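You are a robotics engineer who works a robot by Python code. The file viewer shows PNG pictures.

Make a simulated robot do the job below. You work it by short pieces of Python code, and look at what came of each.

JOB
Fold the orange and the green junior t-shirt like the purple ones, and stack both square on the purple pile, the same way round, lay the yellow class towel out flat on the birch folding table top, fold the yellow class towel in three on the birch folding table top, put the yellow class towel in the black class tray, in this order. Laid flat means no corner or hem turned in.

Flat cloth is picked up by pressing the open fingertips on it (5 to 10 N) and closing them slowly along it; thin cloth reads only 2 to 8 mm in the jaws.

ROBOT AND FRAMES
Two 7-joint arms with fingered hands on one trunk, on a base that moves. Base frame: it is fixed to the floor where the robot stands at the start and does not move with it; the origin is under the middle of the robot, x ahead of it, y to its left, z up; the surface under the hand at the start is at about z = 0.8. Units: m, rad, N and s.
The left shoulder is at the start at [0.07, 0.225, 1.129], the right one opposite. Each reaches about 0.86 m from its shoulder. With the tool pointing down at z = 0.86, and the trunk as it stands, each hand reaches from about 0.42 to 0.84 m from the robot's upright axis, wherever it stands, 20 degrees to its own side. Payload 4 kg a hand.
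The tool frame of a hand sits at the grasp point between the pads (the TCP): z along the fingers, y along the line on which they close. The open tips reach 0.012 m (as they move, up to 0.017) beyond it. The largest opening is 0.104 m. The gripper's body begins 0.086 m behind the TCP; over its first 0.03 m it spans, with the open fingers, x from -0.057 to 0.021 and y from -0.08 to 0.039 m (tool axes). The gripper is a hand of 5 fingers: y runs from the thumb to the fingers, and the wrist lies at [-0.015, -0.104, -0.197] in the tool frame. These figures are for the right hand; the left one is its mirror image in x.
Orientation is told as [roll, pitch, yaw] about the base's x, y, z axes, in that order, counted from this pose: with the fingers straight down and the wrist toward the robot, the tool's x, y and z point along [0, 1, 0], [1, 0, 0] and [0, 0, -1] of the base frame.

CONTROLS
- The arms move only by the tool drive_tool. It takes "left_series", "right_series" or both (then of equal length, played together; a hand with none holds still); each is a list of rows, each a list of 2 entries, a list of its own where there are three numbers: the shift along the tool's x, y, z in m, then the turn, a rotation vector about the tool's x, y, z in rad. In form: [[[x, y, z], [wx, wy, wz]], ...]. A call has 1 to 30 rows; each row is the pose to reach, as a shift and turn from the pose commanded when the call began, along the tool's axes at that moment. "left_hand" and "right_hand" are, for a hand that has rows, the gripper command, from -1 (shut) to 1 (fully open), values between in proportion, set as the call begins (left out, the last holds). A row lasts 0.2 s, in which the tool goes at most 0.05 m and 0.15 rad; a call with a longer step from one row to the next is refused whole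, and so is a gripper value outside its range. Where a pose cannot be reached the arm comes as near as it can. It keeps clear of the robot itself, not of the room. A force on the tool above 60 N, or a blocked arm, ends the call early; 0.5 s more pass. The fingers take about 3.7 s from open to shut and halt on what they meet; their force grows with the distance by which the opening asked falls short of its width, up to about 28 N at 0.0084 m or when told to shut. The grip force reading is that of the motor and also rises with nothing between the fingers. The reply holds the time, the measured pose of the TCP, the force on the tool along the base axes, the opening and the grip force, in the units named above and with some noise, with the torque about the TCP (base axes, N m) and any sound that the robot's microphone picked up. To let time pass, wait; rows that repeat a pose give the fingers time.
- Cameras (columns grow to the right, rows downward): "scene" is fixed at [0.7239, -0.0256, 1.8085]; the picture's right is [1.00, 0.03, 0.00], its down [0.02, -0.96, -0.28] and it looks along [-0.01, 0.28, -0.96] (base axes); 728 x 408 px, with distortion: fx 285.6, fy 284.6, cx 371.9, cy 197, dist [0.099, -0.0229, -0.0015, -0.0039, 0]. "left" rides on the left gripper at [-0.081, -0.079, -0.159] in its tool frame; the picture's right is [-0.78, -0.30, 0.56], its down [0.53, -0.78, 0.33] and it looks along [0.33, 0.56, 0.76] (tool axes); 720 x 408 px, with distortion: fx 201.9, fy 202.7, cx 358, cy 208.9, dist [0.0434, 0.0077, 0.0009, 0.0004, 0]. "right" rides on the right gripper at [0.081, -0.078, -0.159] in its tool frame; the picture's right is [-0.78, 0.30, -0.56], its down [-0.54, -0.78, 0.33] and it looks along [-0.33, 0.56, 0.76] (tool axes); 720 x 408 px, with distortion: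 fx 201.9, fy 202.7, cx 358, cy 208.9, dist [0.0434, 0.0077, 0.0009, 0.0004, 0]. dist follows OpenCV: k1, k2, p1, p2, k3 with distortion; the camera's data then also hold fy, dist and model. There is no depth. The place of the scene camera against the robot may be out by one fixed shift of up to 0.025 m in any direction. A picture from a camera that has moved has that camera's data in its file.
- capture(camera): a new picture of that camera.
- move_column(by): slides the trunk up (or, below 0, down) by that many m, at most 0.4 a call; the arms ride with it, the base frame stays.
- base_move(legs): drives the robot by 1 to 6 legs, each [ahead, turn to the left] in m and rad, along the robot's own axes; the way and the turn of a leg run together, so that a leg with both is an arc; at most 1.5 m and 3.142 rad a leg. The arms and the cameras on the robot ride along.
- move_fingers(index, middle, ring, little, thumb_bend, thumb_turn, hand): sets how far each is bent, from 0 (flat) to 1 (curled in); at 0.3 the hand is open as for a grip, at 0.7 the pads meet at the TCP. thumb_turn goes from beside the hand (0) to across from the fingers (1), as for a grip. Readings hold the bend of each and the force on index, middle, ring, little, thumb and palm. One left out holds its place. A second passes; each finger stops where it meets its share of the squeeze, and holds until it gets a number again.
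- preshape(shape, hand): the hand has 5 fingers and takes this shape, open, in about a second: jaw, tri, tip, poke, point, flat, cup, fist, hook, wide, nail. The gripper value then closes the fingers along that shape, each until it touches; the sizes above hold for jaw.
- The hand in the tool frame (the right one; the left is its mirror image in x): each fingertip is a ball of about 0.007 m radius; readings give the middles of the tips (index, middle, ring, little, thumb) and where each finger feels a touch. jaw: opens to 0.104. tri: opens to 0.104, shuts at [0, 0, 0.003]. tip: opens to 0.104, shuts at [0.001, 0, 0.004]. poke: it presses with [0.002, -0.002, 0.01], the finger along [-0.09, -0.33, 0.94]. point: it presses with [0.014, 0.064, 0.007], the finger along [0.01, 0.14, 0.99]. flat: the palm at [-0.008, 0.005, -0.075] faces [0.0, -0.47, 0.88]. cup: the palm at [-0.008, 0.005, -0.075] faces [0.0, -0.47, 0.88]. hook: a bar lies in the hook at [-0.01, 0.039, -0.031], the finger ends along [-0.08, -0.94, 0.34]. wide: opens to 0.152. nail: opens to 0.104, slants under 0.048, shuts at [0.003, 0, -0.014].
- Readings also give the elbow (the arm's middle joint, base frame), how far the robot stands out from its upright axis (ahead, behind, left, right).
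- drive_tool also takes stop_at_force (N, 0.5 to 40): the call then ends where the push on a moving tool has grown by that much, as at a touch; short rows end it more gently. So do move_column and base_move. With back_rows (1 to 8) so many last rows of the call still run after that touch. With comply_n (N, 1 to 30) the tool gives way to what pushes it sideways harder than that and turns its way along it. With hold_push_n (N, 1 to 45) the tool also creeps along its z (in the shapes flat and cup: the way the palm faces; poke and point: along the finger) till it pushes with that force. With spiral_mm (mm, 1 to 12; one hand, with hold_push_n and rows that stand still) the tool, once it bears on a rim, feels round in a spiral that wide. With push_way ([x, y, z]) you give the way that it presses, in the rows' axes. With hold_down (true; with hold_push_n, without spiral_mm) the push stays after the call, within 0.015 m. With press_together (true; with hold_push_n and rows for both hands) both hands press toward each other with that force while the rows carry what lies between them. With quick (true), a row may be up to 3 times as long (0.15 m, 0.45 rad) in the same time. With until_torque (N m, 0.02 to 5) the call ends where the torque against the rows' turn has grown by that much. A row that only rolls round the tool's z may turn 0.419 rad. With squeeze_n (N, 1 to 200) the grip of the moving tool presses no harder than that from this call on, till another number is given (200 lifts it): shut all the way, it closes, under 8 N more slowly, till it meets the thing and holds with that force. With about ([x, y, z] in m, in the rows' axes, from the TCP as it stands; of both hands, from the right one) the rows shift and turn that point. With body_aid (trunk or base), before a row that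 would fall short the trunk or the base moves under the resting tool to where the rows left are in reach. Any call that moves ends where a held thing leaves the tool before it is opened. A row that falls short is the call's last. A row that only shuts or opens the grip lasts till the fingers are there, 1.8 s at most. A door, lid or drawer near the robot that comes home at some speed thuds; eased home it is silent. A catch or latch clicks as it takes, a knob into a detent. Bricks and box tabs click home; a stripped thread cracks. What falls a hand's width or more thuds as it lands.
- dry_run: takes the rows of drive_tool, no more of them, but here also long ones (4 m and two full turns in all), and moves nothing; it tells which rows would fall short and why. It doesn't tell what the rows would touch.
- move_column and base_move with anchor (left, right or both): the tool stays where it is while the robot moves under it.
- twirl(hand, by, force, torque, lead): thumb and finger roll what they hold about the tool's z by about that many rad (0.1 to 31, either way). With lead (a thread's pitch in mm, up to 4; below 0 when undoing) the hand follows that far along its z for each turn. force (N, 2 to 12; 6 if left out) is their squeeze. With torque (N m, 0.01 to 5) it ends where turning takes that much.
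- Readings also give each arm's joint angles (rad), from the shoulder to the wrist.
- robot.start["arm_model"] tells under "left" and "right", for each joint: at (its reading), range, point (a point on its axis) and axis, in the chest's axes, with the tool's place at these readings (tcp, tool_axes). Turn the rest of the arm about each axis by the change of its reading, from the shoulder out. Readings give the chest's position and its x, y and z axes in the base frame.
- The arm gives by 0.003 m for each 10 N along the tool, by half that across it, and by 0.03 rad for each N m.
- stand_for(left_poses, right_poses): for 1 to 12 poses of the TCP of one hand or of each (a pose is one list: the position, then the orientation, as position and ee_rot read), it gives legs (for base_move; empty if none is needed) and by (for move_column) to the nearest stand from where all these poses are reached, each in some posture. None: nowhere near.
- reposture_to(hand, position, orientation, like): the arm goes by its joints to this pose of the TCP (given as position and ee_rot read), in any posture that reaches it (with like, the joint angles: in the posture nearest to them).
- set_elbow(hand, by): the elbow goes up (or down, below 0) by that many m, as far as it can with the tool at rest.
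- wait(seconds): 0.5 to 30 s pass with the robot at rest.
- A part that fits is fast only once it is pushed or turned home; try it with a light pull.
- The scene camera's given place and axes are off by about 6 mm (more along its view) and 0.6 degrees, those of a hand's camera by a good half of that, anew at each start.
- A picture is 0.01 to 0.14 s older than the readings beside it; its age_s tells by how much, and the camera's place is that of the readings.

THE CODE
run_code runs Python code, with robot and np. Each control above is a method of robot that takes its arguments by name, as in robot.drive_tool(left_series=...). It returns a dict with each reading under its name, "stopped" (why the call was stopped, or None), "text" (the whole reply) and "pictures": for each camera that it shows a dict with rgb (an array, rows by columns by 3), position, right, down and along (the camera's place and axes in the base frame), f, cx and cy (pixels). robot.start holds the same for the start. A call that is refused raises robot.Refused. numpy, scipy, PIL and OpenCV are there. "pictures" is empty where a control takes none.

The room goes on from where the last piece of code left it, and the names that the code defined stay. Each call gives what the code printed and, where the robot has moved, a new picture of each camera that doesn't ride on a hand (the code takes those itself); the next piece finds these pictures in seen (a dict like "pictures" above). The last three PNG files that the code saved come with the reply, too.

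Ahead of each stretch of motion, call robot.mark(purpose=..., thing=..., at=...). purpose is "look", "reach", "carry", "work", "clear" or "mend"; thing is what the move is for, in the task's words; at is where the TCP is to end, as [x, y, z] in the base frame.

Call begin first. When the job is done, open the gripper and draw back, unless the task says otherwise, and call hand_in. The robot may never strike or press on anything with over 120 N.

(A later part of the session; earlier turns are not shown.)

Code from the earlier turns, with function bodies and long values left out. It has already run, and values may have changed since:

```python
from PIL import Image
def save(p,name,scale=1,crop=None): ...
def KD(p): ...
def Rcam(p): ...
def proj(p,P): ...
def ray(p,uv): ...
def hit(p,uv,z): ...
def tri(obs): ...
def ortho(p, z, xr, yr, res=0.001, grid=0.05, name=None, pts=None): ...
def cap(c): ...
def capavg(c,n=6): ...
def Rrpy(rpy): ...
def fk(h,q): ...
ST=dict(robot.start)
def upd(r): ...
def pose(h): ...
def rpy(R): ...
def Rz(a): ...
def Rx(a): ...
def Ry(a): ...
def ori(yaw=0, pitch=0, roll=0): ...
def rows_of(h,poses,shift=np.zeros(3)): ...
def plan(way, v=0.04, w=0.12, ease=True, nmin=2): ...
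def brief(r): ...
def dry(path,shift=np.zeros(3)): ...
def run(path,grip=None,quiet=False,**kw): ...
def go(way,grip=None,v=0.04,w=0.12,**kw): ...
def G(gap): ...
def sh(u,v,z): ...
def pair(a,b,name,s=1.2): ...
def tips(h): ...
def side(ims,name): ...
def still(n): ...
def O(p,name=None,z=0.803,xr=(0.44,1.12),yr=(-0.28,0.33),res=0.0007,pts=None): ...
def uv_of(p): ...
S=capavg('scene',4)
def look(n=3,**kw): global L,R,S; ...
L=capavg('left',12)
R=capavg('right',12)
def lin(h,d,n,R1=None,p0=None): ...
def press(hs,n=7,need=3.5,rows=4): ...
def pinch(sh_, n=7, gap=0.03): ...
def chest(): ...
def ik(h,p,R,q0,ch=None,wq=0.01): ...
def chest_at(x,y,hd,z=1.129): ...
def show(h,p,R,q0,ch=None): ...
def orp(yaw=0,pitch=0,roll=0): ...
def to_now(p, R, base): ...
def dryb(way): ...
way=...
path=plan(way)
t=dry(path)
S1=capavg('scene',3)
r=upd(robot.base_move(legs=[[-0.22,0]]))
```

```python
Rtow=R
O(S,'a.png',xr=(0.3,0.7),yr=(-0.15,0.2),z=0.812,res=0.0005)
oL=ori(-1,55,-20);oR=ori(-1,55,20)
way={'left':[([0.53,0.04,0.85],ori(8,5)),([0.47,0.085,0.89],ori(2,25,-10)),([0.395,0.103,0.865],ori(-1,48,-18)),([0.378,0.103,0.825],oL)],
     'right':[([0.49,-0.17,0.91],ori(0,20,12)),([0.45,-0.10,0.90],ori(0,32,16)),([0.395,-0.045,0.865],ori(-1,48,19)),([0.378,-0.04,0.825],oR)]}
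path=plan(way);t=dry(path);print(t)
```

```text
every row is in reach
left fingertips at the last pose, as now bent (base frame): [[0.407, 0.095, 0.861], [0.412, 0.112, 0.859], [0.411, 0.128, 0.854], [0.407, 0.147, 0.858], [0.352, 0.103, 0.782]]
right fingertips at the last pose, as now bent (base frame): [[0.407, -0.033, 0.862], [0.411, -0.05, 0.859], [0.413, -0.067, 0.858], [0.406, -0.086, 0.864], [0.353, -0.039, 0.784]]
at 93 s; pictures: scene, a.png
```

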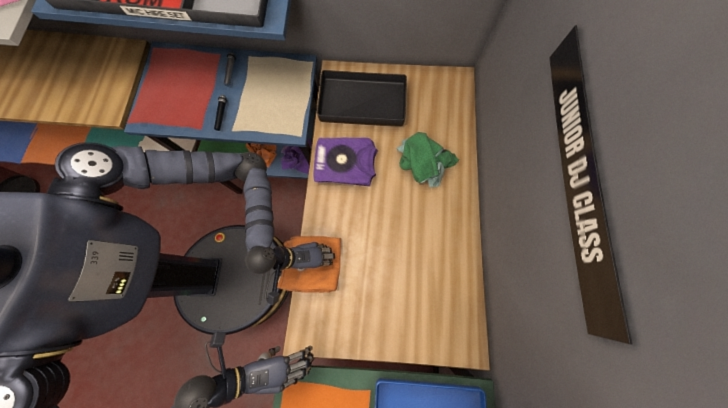

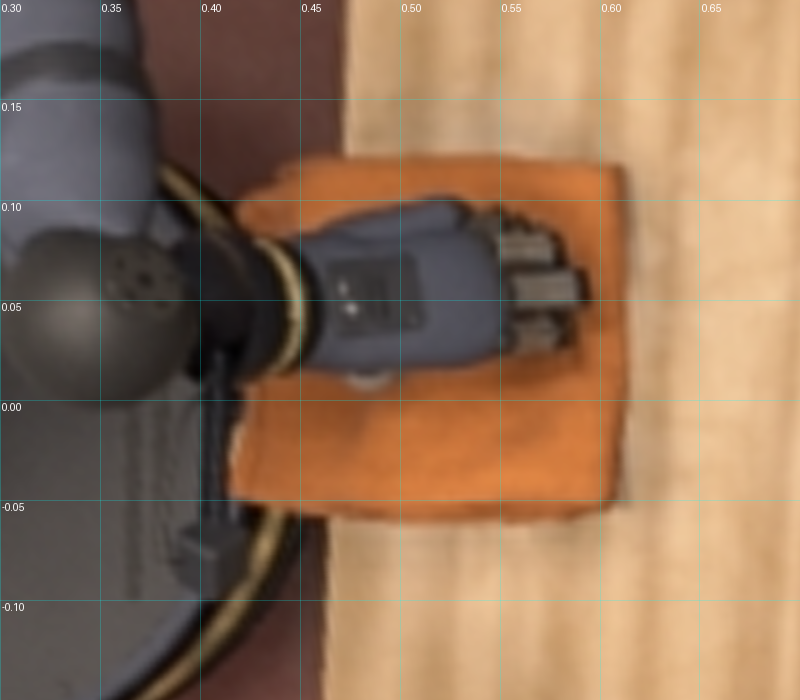

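```python
robot.mark(purpose='reach',thing='orange junior t-shirt',at=[0.445,0.095,0.8])
way['left'][-1]=([0.378,0.098,0.822],oL);way['right'][-1]=([0.378,-0.037,0.822],oR)
go(way,{'left':G(0.085),'right':G(0.085)})
look(xr=(0.3,0.7),yr=(-0.15,0.2),z=0.812,res=0.0005)
print(ST['left_joint angles'],ST['right_joint angles'])
```

```text
t=96.0 stop=None
 l p=[0.3785, 0.0975, 0.8209] rpy=[-19.6, -55.0, -1.3] F=[-2.0, 1.3, 3.0] gap=0.0861 gf=0.2 ff=[0.0, 0.0, 0.0, 0.1, 0.1, 0.0] el=[0.142, 0.479, 0.928]
 r p=[0.3778, -0.0371, 0.8212] rpy=[19.5, -55.0, -0.4] F=[0.3, 3.4, 2.1] gap=0.0827 gf=0.2 ff=[0.0, 0.0, 0.0, 0.0, 0.0, 0.0] el=[0.238, -0.41, 0.91]
[0.347, 0.934, -1.583, 2.264, -1.377, -1.225, 2.033] [0.675, 0.653, -1.955, 2.213, -1.211, -1.576, 1.934]
at 96 s; pictures: scene, a.png, b.png, c.png
```

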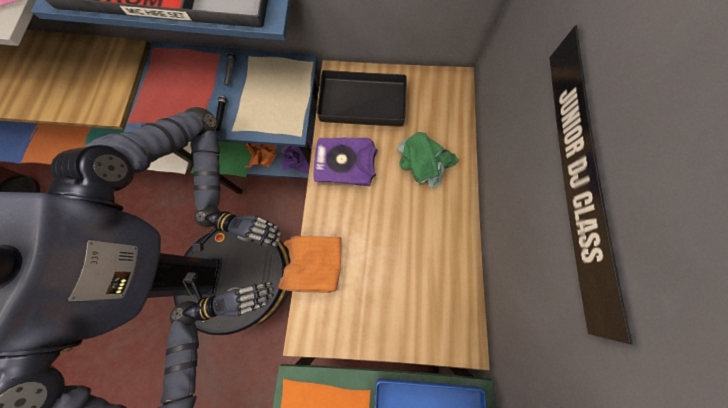

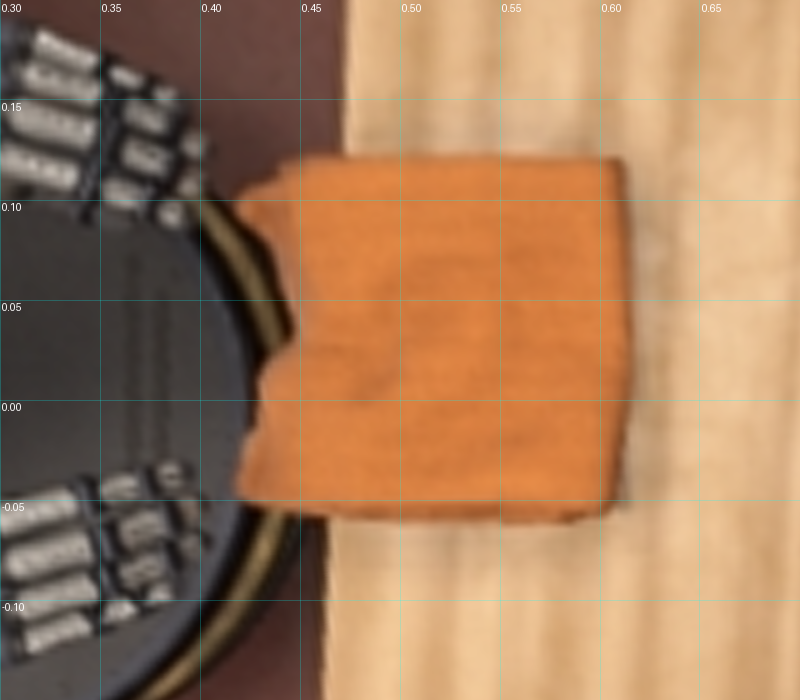

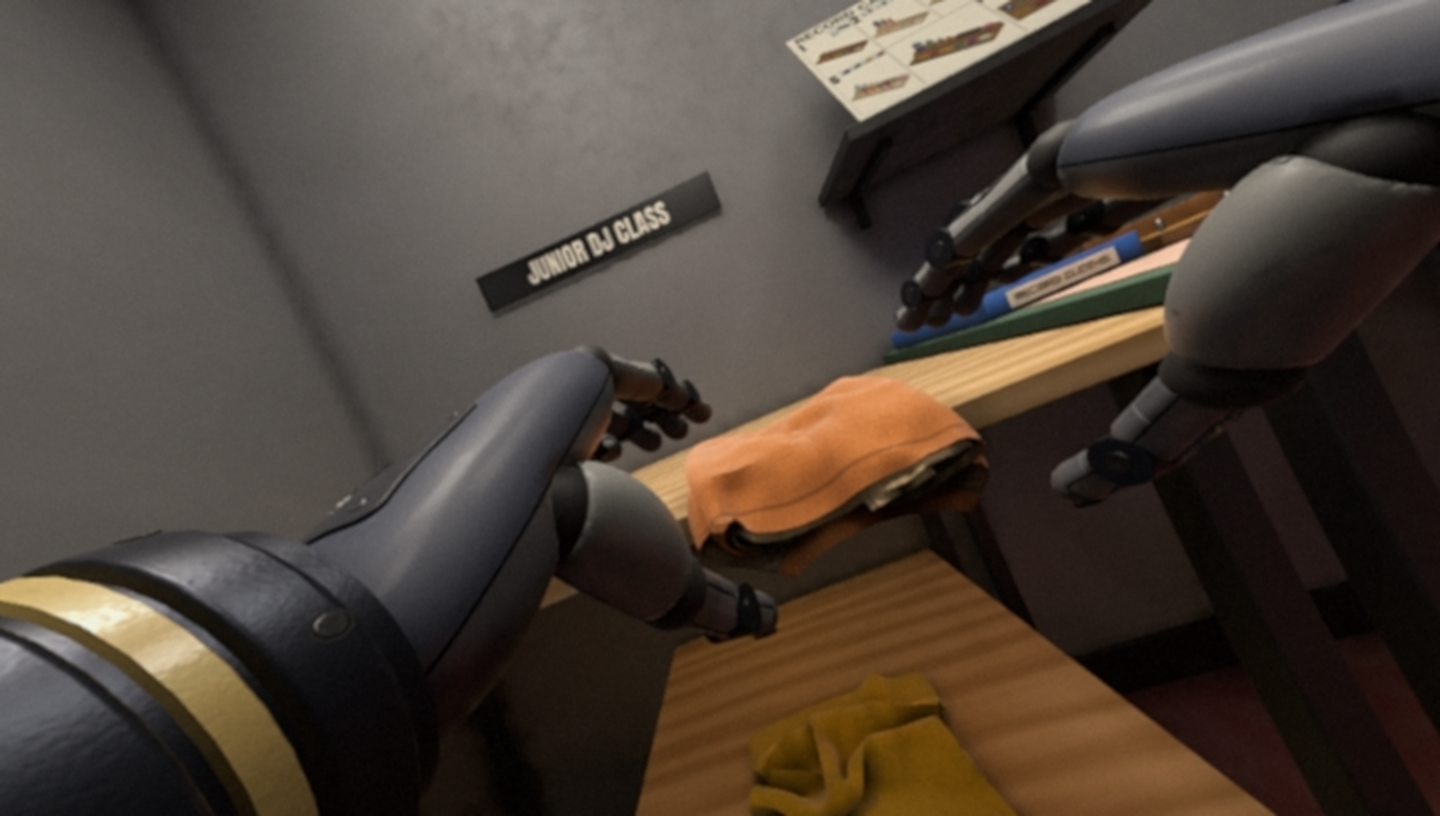

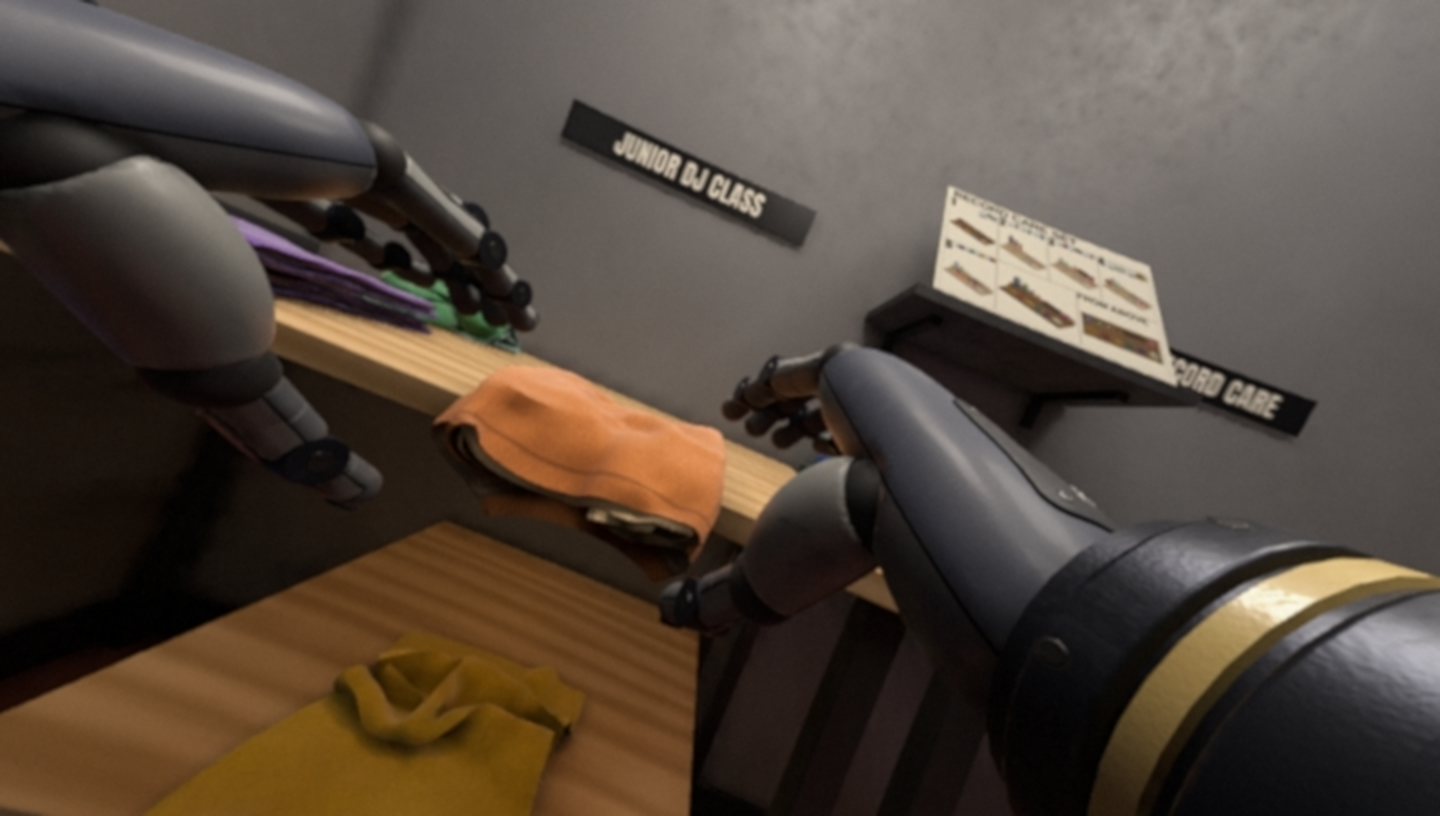

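```python
Lt=capavg('left',8);Rt=capavg('right',8)
def T2(a,b,A=None,B=None):
    X,e=tri([(A or L,np.array(a)/2),(B or R,np.array(b)/2)]);print(np.round(X,4),e);return X
T2((793,573),(487,512));T2((975,510),(660,580));T2((980,440),(697,540));T2((697,548),(436,430));T2((757,532),(480,450));T2((868,505),(590,515))
print('shelf far corners');T2((928,550),(698,640));T2((678,648),(445,521))
print('towel');T2((925,675),(585,693));T2((750,740),(415,632))
print('right wall shelf');T2((820,203),(865,320));T2((846,128),(918,283))
side([Image.fromarray(Lt['rgb']).crop((320,170,520,310)).resize((900,630),Image.BICUBIC),Image.fromarray(Rt['rgb']).crop((200,170,400,310)).resize((900,630),Image.BICUBIC)],'a.png')
```

```text
[0.4548 0.0814 0.7394] [array([-0.1, -0.3]), array([-0.2,  0.3])]
[ 0.4447 -0.037   0.7409] [array([-1.2, -2. ]), array([-0.9,  2. ])]
[ 0.4244 -0.0459  0.7829] [array([0.2, 0.3]), array([ 0.1, -0.3])]
[0.4701 0.1369 0.7729] [array([0.3, 0.7]), array([ 0.4, -0.7])]
[0.4335 0.0915 0.7806] [array([-0.3, -0.7]), array([-0.4,  0.7])]
[0.4485 0.0203 0.764 ] [array([-0. , -0.1]), array([-0. ,  0.1])]
shelf far corners
[ 1.299  -0.2756  0.2664] [array([2.8, 2.4]), array([-0.1, -3.5])]
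[1.2831 0.4593 0.3072] [array([-0.2, -1.2]), array([-0.8,  1. ])]
towel
[ 0.794  -0.0335  0.387 ] [array([-1. , -2.4]), array([-1.2,  2.3])]
[0.9332 0.2791 0.2836] [array([-0.3, -2. ]), array([-1.4,  1.7])]
right wall shelf
[ 1.3076 -0.3616  1.2491] [array([0.1, 0.5]), array([ 0.2, -0.4])]
[ 0.978  -0.3245  1.2382] [array([0. , 0.1]), array([ 0., -0.])]
at 96 s; pictures: a.png
```

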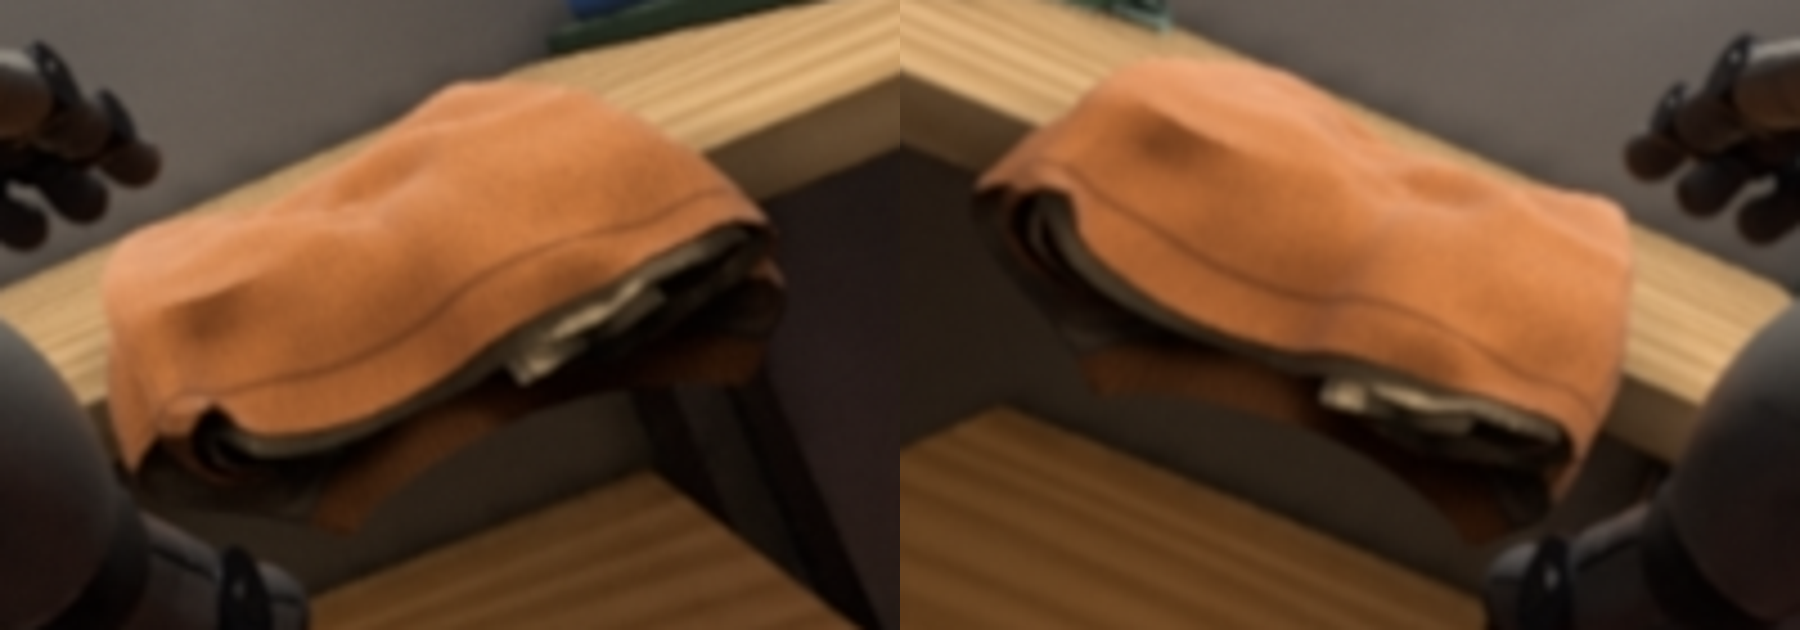

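```python
oL=ori(-1,80,-20);oR=ori(-1,80,20)
way={'left':[([0.385,0.099,0.79],ori(-1,72,-20)),([0.42,0.098,0.780],oL),([0.472,0.096,0.781],oL)],
     'right':[([0.385,-0.038,0.79],ori(-1,72,20)),([0.42,-0.037,0.780],oR),([0.467,-0.035,0.781],oR)]}
full={'left':way['left']+[([0.445,0.096,0.812],oL),([0.47,0.096,0.92],ori(-1,55,-20)),([0.53,0.096,1.06],ori(-1,15,-20))],
      'right':way['right']+[([0.44,-0.035,0.812],oR),([0.465,-0.035,0.92],ori(-1,55,20)),([0.525,-0.035,1.06],ori(-1,15,20))]}
t=dry(plan(full));print(t)
if 'every row' in t:
    go(way,{'left':1,'right':1},v=0.02,w=0.1)
    print(tips('left'),tips('right'))
    look(xr=(0.3,0.7),yr=(-0.15,0.2),z=0.812,res=0.0005)
```

```text
every row is in reach
left fingertips at the last pose, as now bent (base frame): [[0.579, 0.089, 1.072], [0.581, 0.105, 1.066], [0.582, 0.122, 1.065], [0.579, 0.142, 1.073], [0.482, 0.097, 1.045]]
right fingertips at the last pose, as now bent (base frame): [[0.574, -0.03, 1.071], [0.575, -0.046, 1.066], [0.576, -0.064, 1.064], [0.573, -0.083, 1.073], [0.478, -0.034, 1.045]]
t=98.4 stop=None
 l p=[0.4726, 0.0963, 0.7821] rpy=[-20.7, -80.0, -0.5] F=[-0.7, 0.4, 3.6] gap=0.0972 gf=0.1 ff=[0.1, 0.0, 0.0, 0.1, 0.0, 0.0] el=[0.185, 0.42, 0.886]
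 r p=[0.4677, -0.0348, 0.7809] rpy=[22.8, -79.7, -3.7] F=[0.2, 5.1, 1.9] gap=0.0980 gf=0.1 ff=[0.1, 0.0, 0.0, 0.0, 0.0, 0.0] el=[0.262, -0.362, 0.894]
[[0.48292843 0.08942981 0.84027967]
 [0.49112673 0.10457739 0.83936373]
 [0.49301892 0.12173876 0.83895532]
 [0.4799343  0.14290701 0.83855781]
 [0.46355497 0.09639001 0.72287054]] [[ 0.48012414 -0.02783216  0.83574797]
 [ 0.48546926 -0.04469594  0.83783183]
 [ 0.48680255 -0.06197248  0.83708113]
 [ 0.47477133 -0.08064744  0.83396089]
 [ 0.45918282 -0.03303632  0.72178751]]
at 100 s; pictures: scene, a.png, b.png, c.png
```

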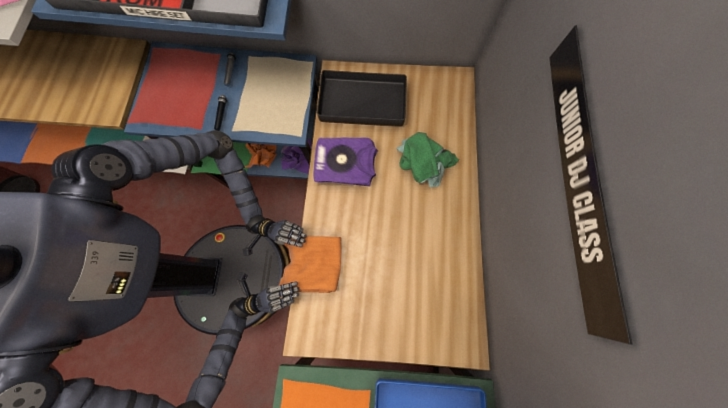

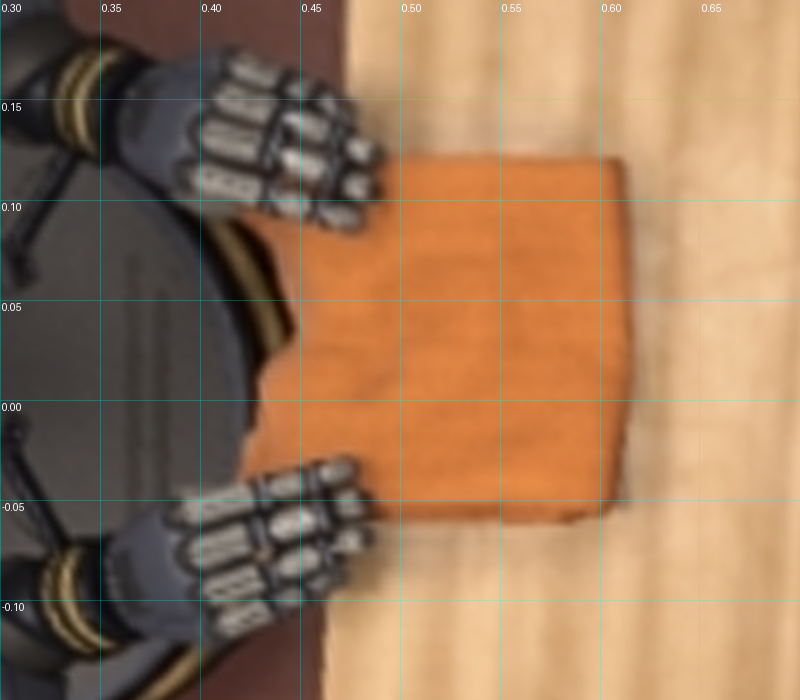

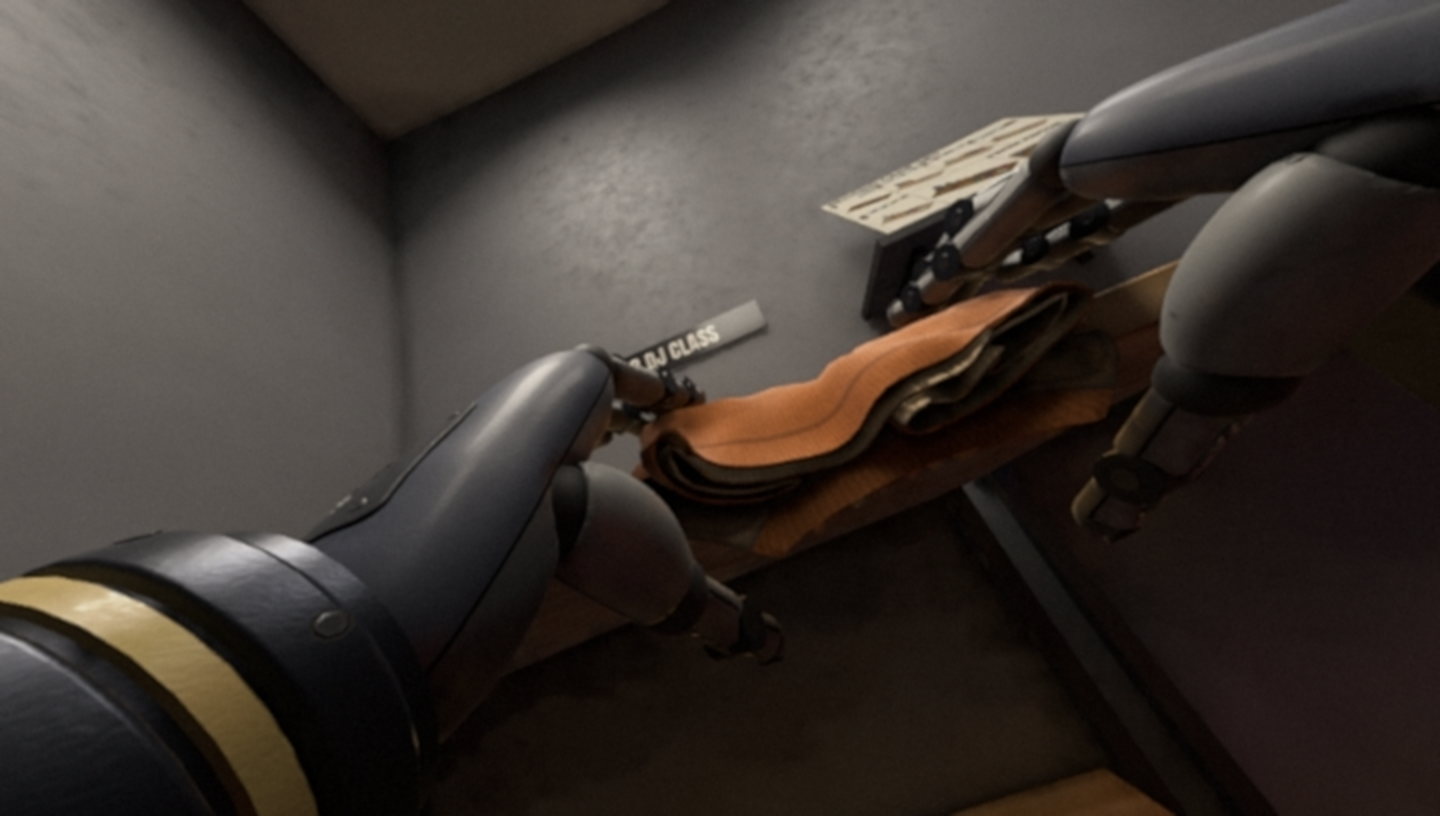

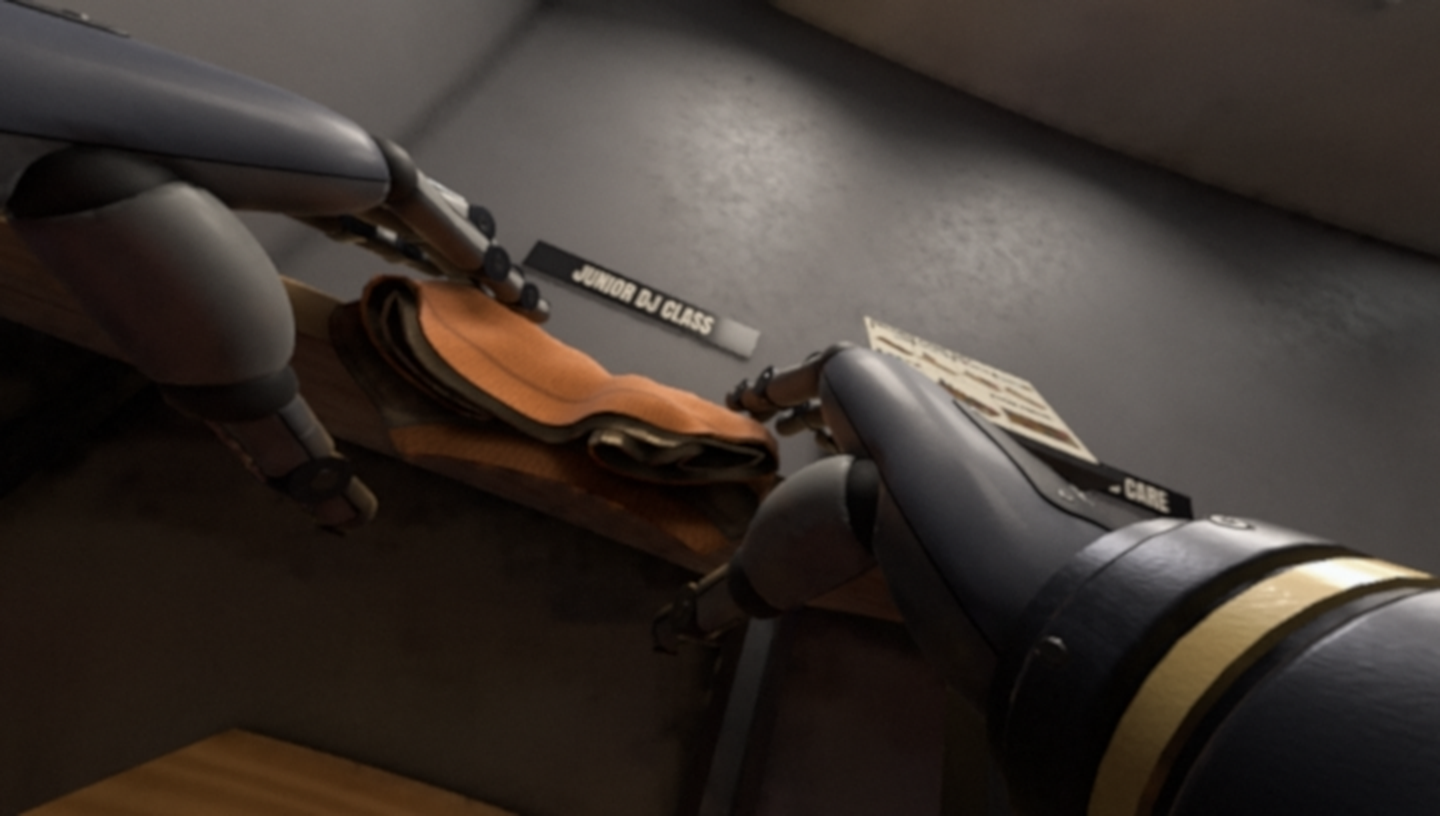

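```python
f=[0,0.2,0.45,0.65,1.0,1.1];dx=[0,-0.003,-0.017,-0.025,-0.028,-0.028];zz=[0.781,0.787,0.795,0.801,0.809,0.809]
path={'left':[],'right':[]}
for i in range(19):
    t=min((i+1.5)/17,1.1)
    path['left'].append((np.array([0.472+np.interp(t,f,dx),0.096,np.interp(t,f,zz)]),oL))
    path['right'].append((np.array([0.467+np.interp(t,f,dx),-0.035,np.interp(t,f,zz)]),oR))
run(path,{'left':-1,'right':-1})
print(tips('left'),tips('right'))
look(xr=(0.3,0.7),yr=(-0.15,0.2),z=0.812,res=0.0005)
```

```text
t=105.9 stop=None
 l p=[0.4437, 0.0961, 0.8092] rpy=[-20.5, -80.1, -0.7] F=[0.4, -1.8, 5.3] gap=0.0000 gf=27.7 ff=[0.1, 0.0, 0.0, 0.0, 0.0, 0.0] el=[0.175, 0.437, 0.897]
 r p=[0.4385, -0.0354, 0.8098] rpy=[20.0, -80.3, -1.0] F=[0.6, 6.3, 2.3] gap=0.0346 gf=28.3 ff=[0.0, 0.0, 0.0, 0.0, 0.1, 0.1] el=[0.26, -0.376, 0.902]
[[0.44431054 0.0875366  0.81141028]
 [0.45438262 0.10773125 0.81172499]
 [0.45333194 0.1216255  0.80808001]
 [0.45553322 0.14004221 0.84884666]
 [0.44407633 0.09396737 0.79501972]] [[ 0.45070379 -0.02803537  0.84364597]
 [ 0.44536919 -0.04567499  0.81011441]
 [ 0.45225063 -0.06188956  0.82978808]
 [ 0.44468059 -0.07943327  0.83245505]
 [ 0.43423848 -0.0326623   0.80363928]]
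at 107 s; pictures: scene, a.png, b.png, c.png
```

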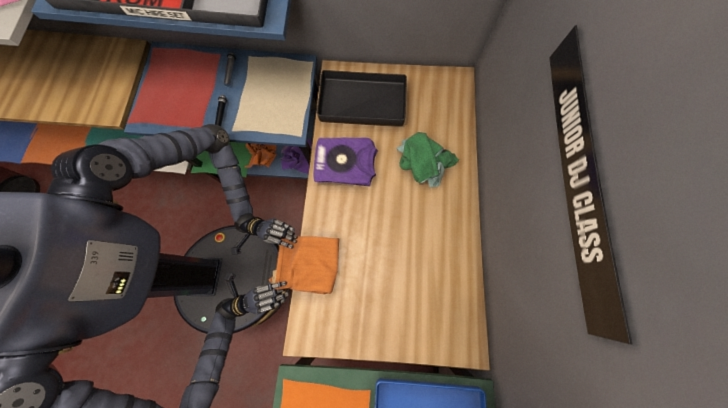

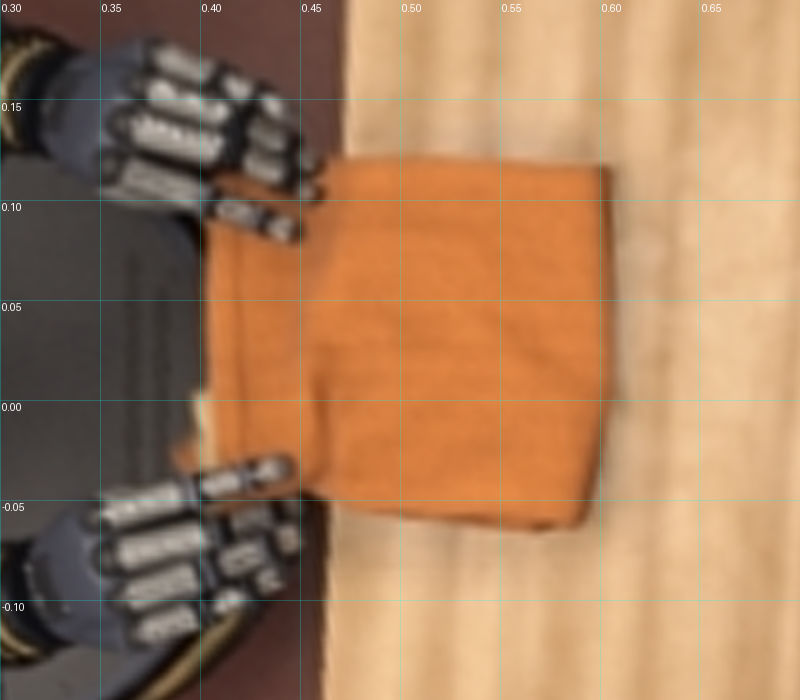

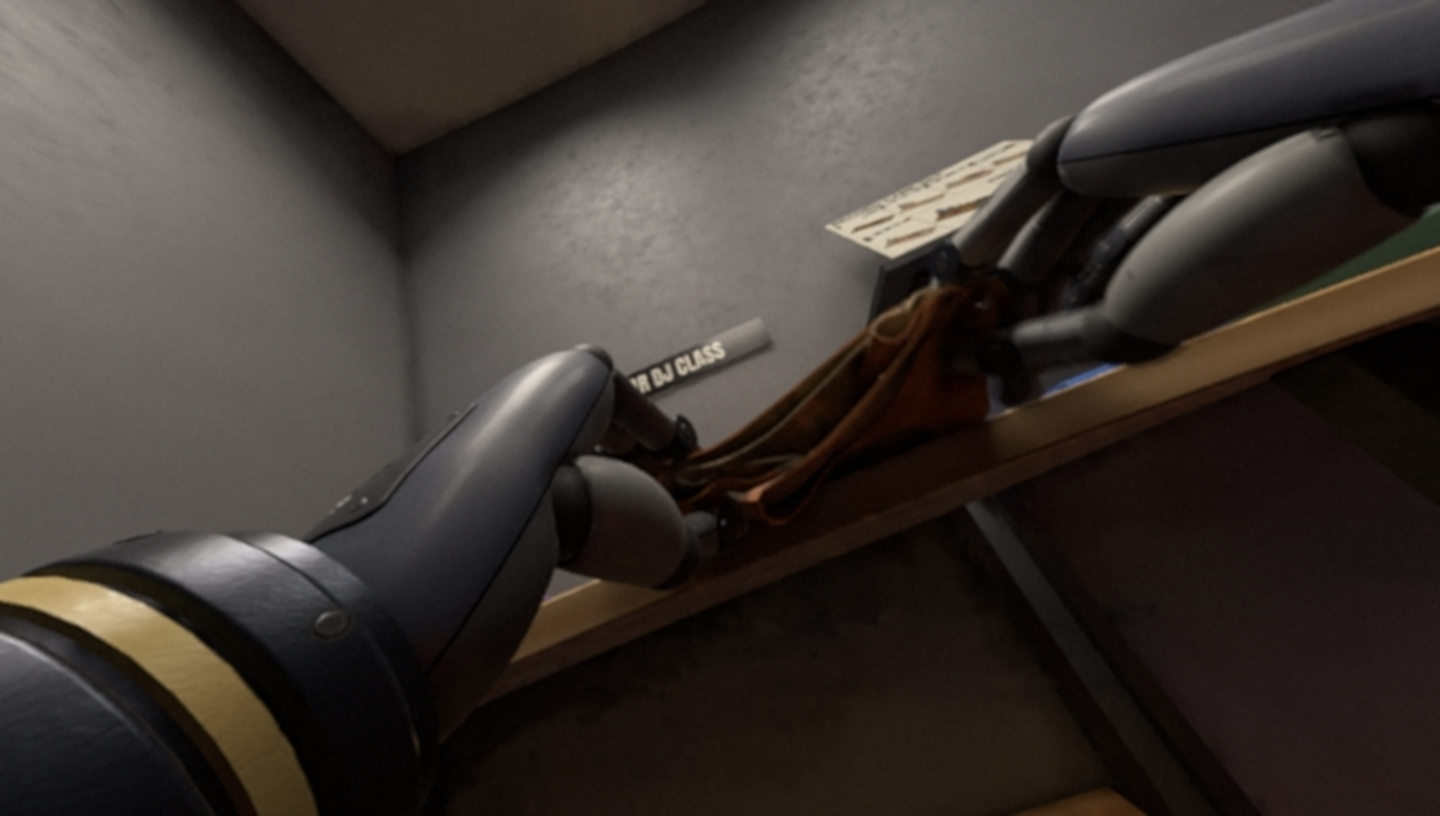

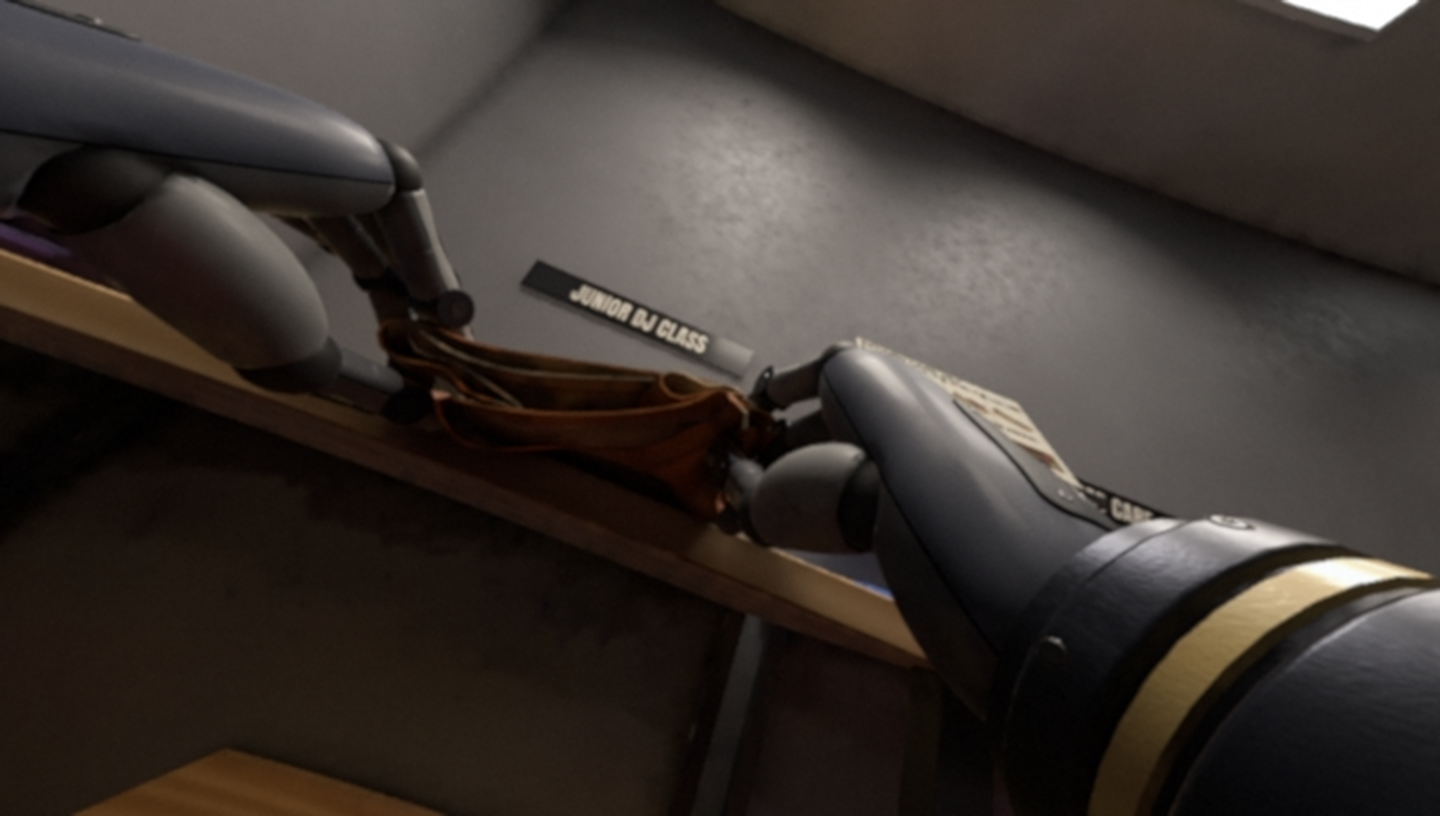

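```python
print(ST['right_bend'],ST['left_bend'])
run({'left':lin('left',[0,-0.002,0.004],6),'right':lin('right',[0,0.003,0.002],6)},{'right':-1})
print(tips('left'),tips('right'),ST['right_bend'])
look(xr=(0.3,0.7),yr=(-0.15,0.2),z=0.812,res=0.0005)
```

```text
[0.43, 0.71, 0.59, 0.59, 0.62, 1.0] [0.69, 0.7, 0.72, 0.45, 0.67, 1.0]
t=108.3 stop=None
 l p=[0.4435, 0.0941, 0.8127] rpy=[-20.5, -80.0, -0.7] F=[1.3, -1.1, 3.1] gap=0.0000 gf=27.6 ff=[0.0, 0.1, 0.1, 0.0, 0.0, 0.0] el=[0.175, 0.438, 0.897]
 r p=[0.4388, -0.0316, 0.8107] rpy=[19.9, -80.2, -0.9] F=[-1.0, 4.2, 1.2] gap=0.0083 gf=27.2 ff=[0.0, 0.0, 0.0, 0.0, 0.1, 0.1] el=[0.26, -0.374, 0.901]
[[0.44629837 0.08683445 0.81635389]
 [0.45418765 0.10573119 0.8152039 ]
 [0.45312968 0.11962553 0.81156136]
 [0.45384993 0.13771972 0.84975588]
 [0.44458072 0.09149124 0.79879473]] [[ 0.44635859 -0.02511959  0.8416839 ]
 [ 0.43943951 -0.04068918  0.8003155 ]
 [ 0.44936954 -0.05801962  0.81357372]
 [ 0.44193133 -0.07542939  0.81673649]
 [ 0.43202774 -0.02648439  0.82791531]] [0.51, 0.75, 0.71, 0.71, 0.82, 1.0]
at 108 s; pictures: scene, a.png, b.png, c.png
```

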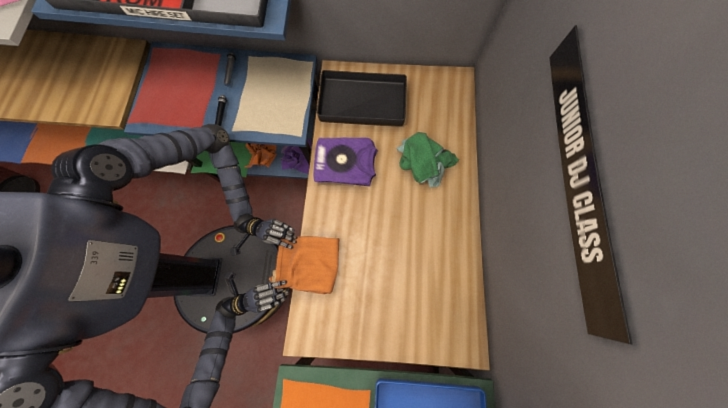

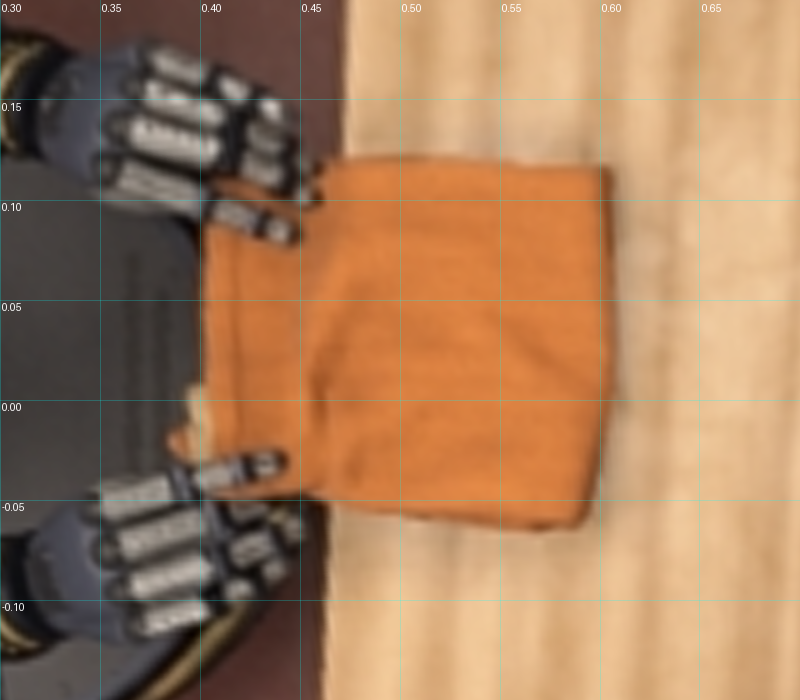

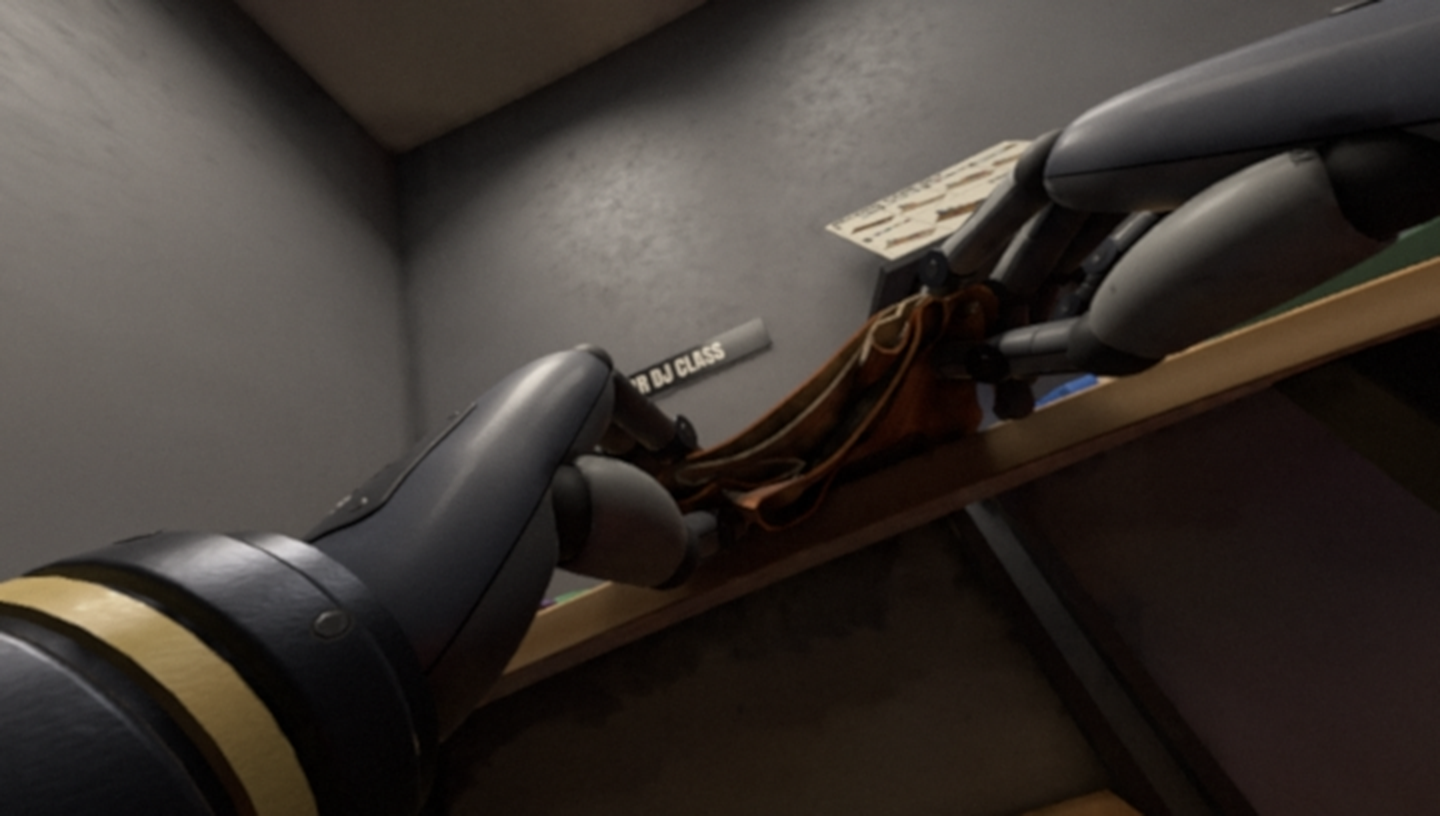

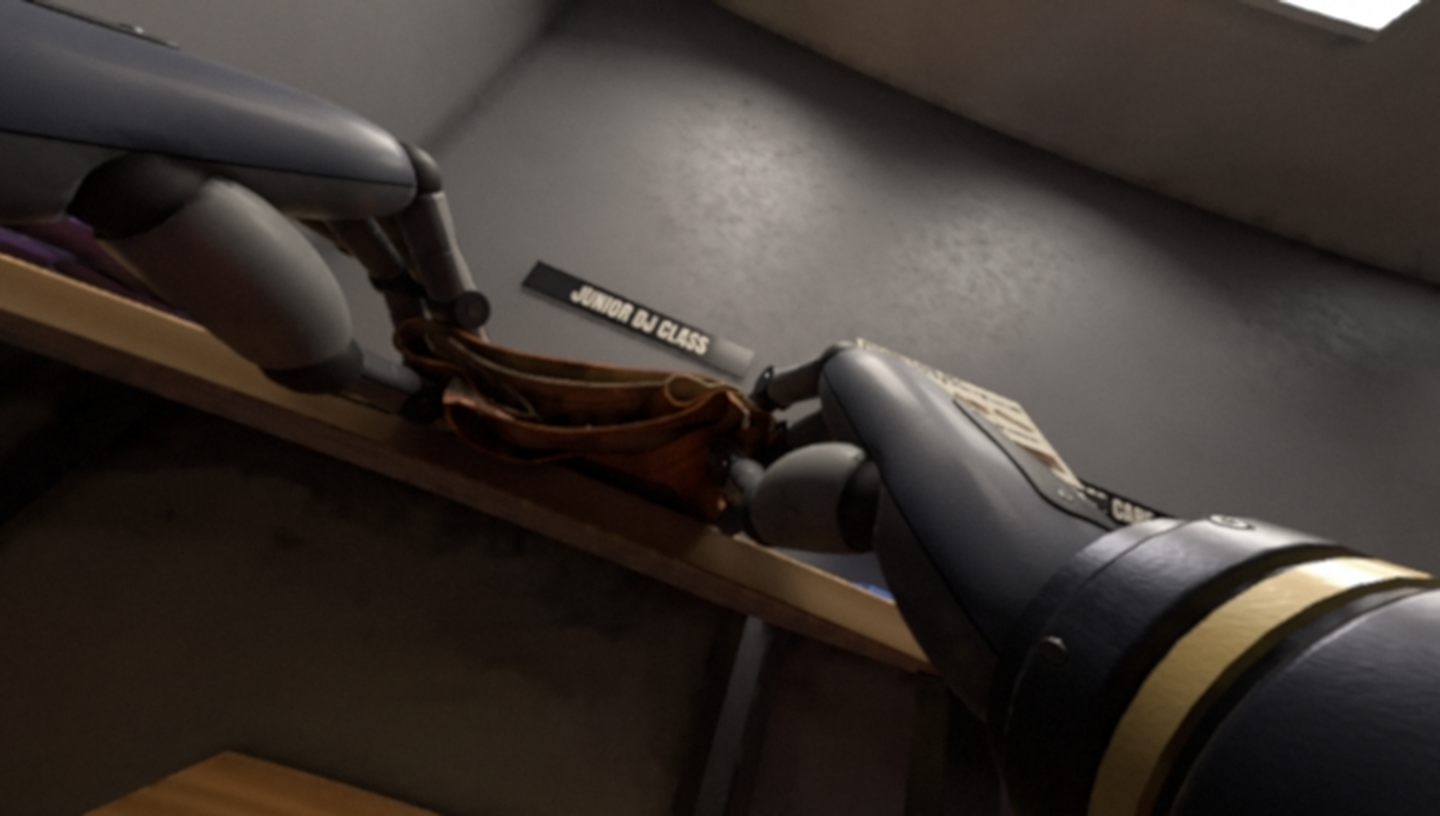

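```python
def poff(h):
    t=np.array(ST[h+'_fingertips']);return (t[0]+t[4])/2
OFF={'left':np.array([0,-0.004,0.003]),'right':poff('right')};print(OFF)
def at(h,P,Rm): return (np.array(P,float)-Rm@OFF[h],Rm)
robot.mark(purpose='carry',thing='orange junior t-shirt',at=[0.67,0.408,0.87])
W=[((0.455,0.86),70),((0.49,0.925),52),((0.535,0.985),34),((0.55,1.025),25)]
way={'left':[at('left',[x+0.003,0.094,z],ori(-1,p,-20)) for (x,z),p in W],'right':[at('right',[x,-0.028,z+0.002],ori(-1,p,20)) for (x,z),p in W]}
path=plan(way,v=0.03,w=0.1);t=dry(path);print(t)
assert 'every row' in t
run(path);print(tips('left')[[0,4]],tips('right')[[0,4]])
look(xr=(0.3,0.9),yr=(-0.15,0.55),z=0.812,res=0.0008)
```

```text
{'left': array([ 0.   , -0.004,  0.003]), 'right': array([ 0.00675,  0.0238 , -0.0016 ])}
every row is in reach
left fingertips at the last pose, as now bent (base frame): [[0.56, 0.089, 1.029], [0.563, 0.107, 1.022], [0.56, 0.122, 1.02], [0.592, 0.139, 1.042], [0.545, 0.093, 1.02]]
right fingertips at the last pose, as now bent (base frame): [[0.56, -0.028, 1.026], [0.522, -0.043, 1.008], [0.538, -0.06, 1.008], [0.536, -0.077, 1.014], [0.54, -0.028, 1.029]]
t=111.3 stop=None
 l p=[0.5557, 0.095, 1.0288] rpy=[-20.1, -24.8, -0.8] F=[1.2, 0.0, 0.6] gap=0.0000 gf=28.4 ff=[0.1, 0.0, 0.0, 0.1, 0.0, 0.0] el=[0.292, 0.464, 1.067]
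 r p=[0.5305, -0.0329, 1.0143] rpy=[19.6, -24.9, -1.0] F=[-0.4, 2.9, 1.1] gap=0.0073 gf=27.6 ff=[0.1, 0.0, 0.1, 0.0, 0.0, 0.0] el=[0.338, -0.415, 1.078]
[[0.55884331 0.08814285 1.02870449]
 [0.54480185 0.09393054 1.01945245]] [[ 0.55960079 -0.02738192  1.02592345]
 [ 0.53960998 -0.02795287  1.02833831]]
at 112 s; pictures: scene, a.png, b.png, c.png
```

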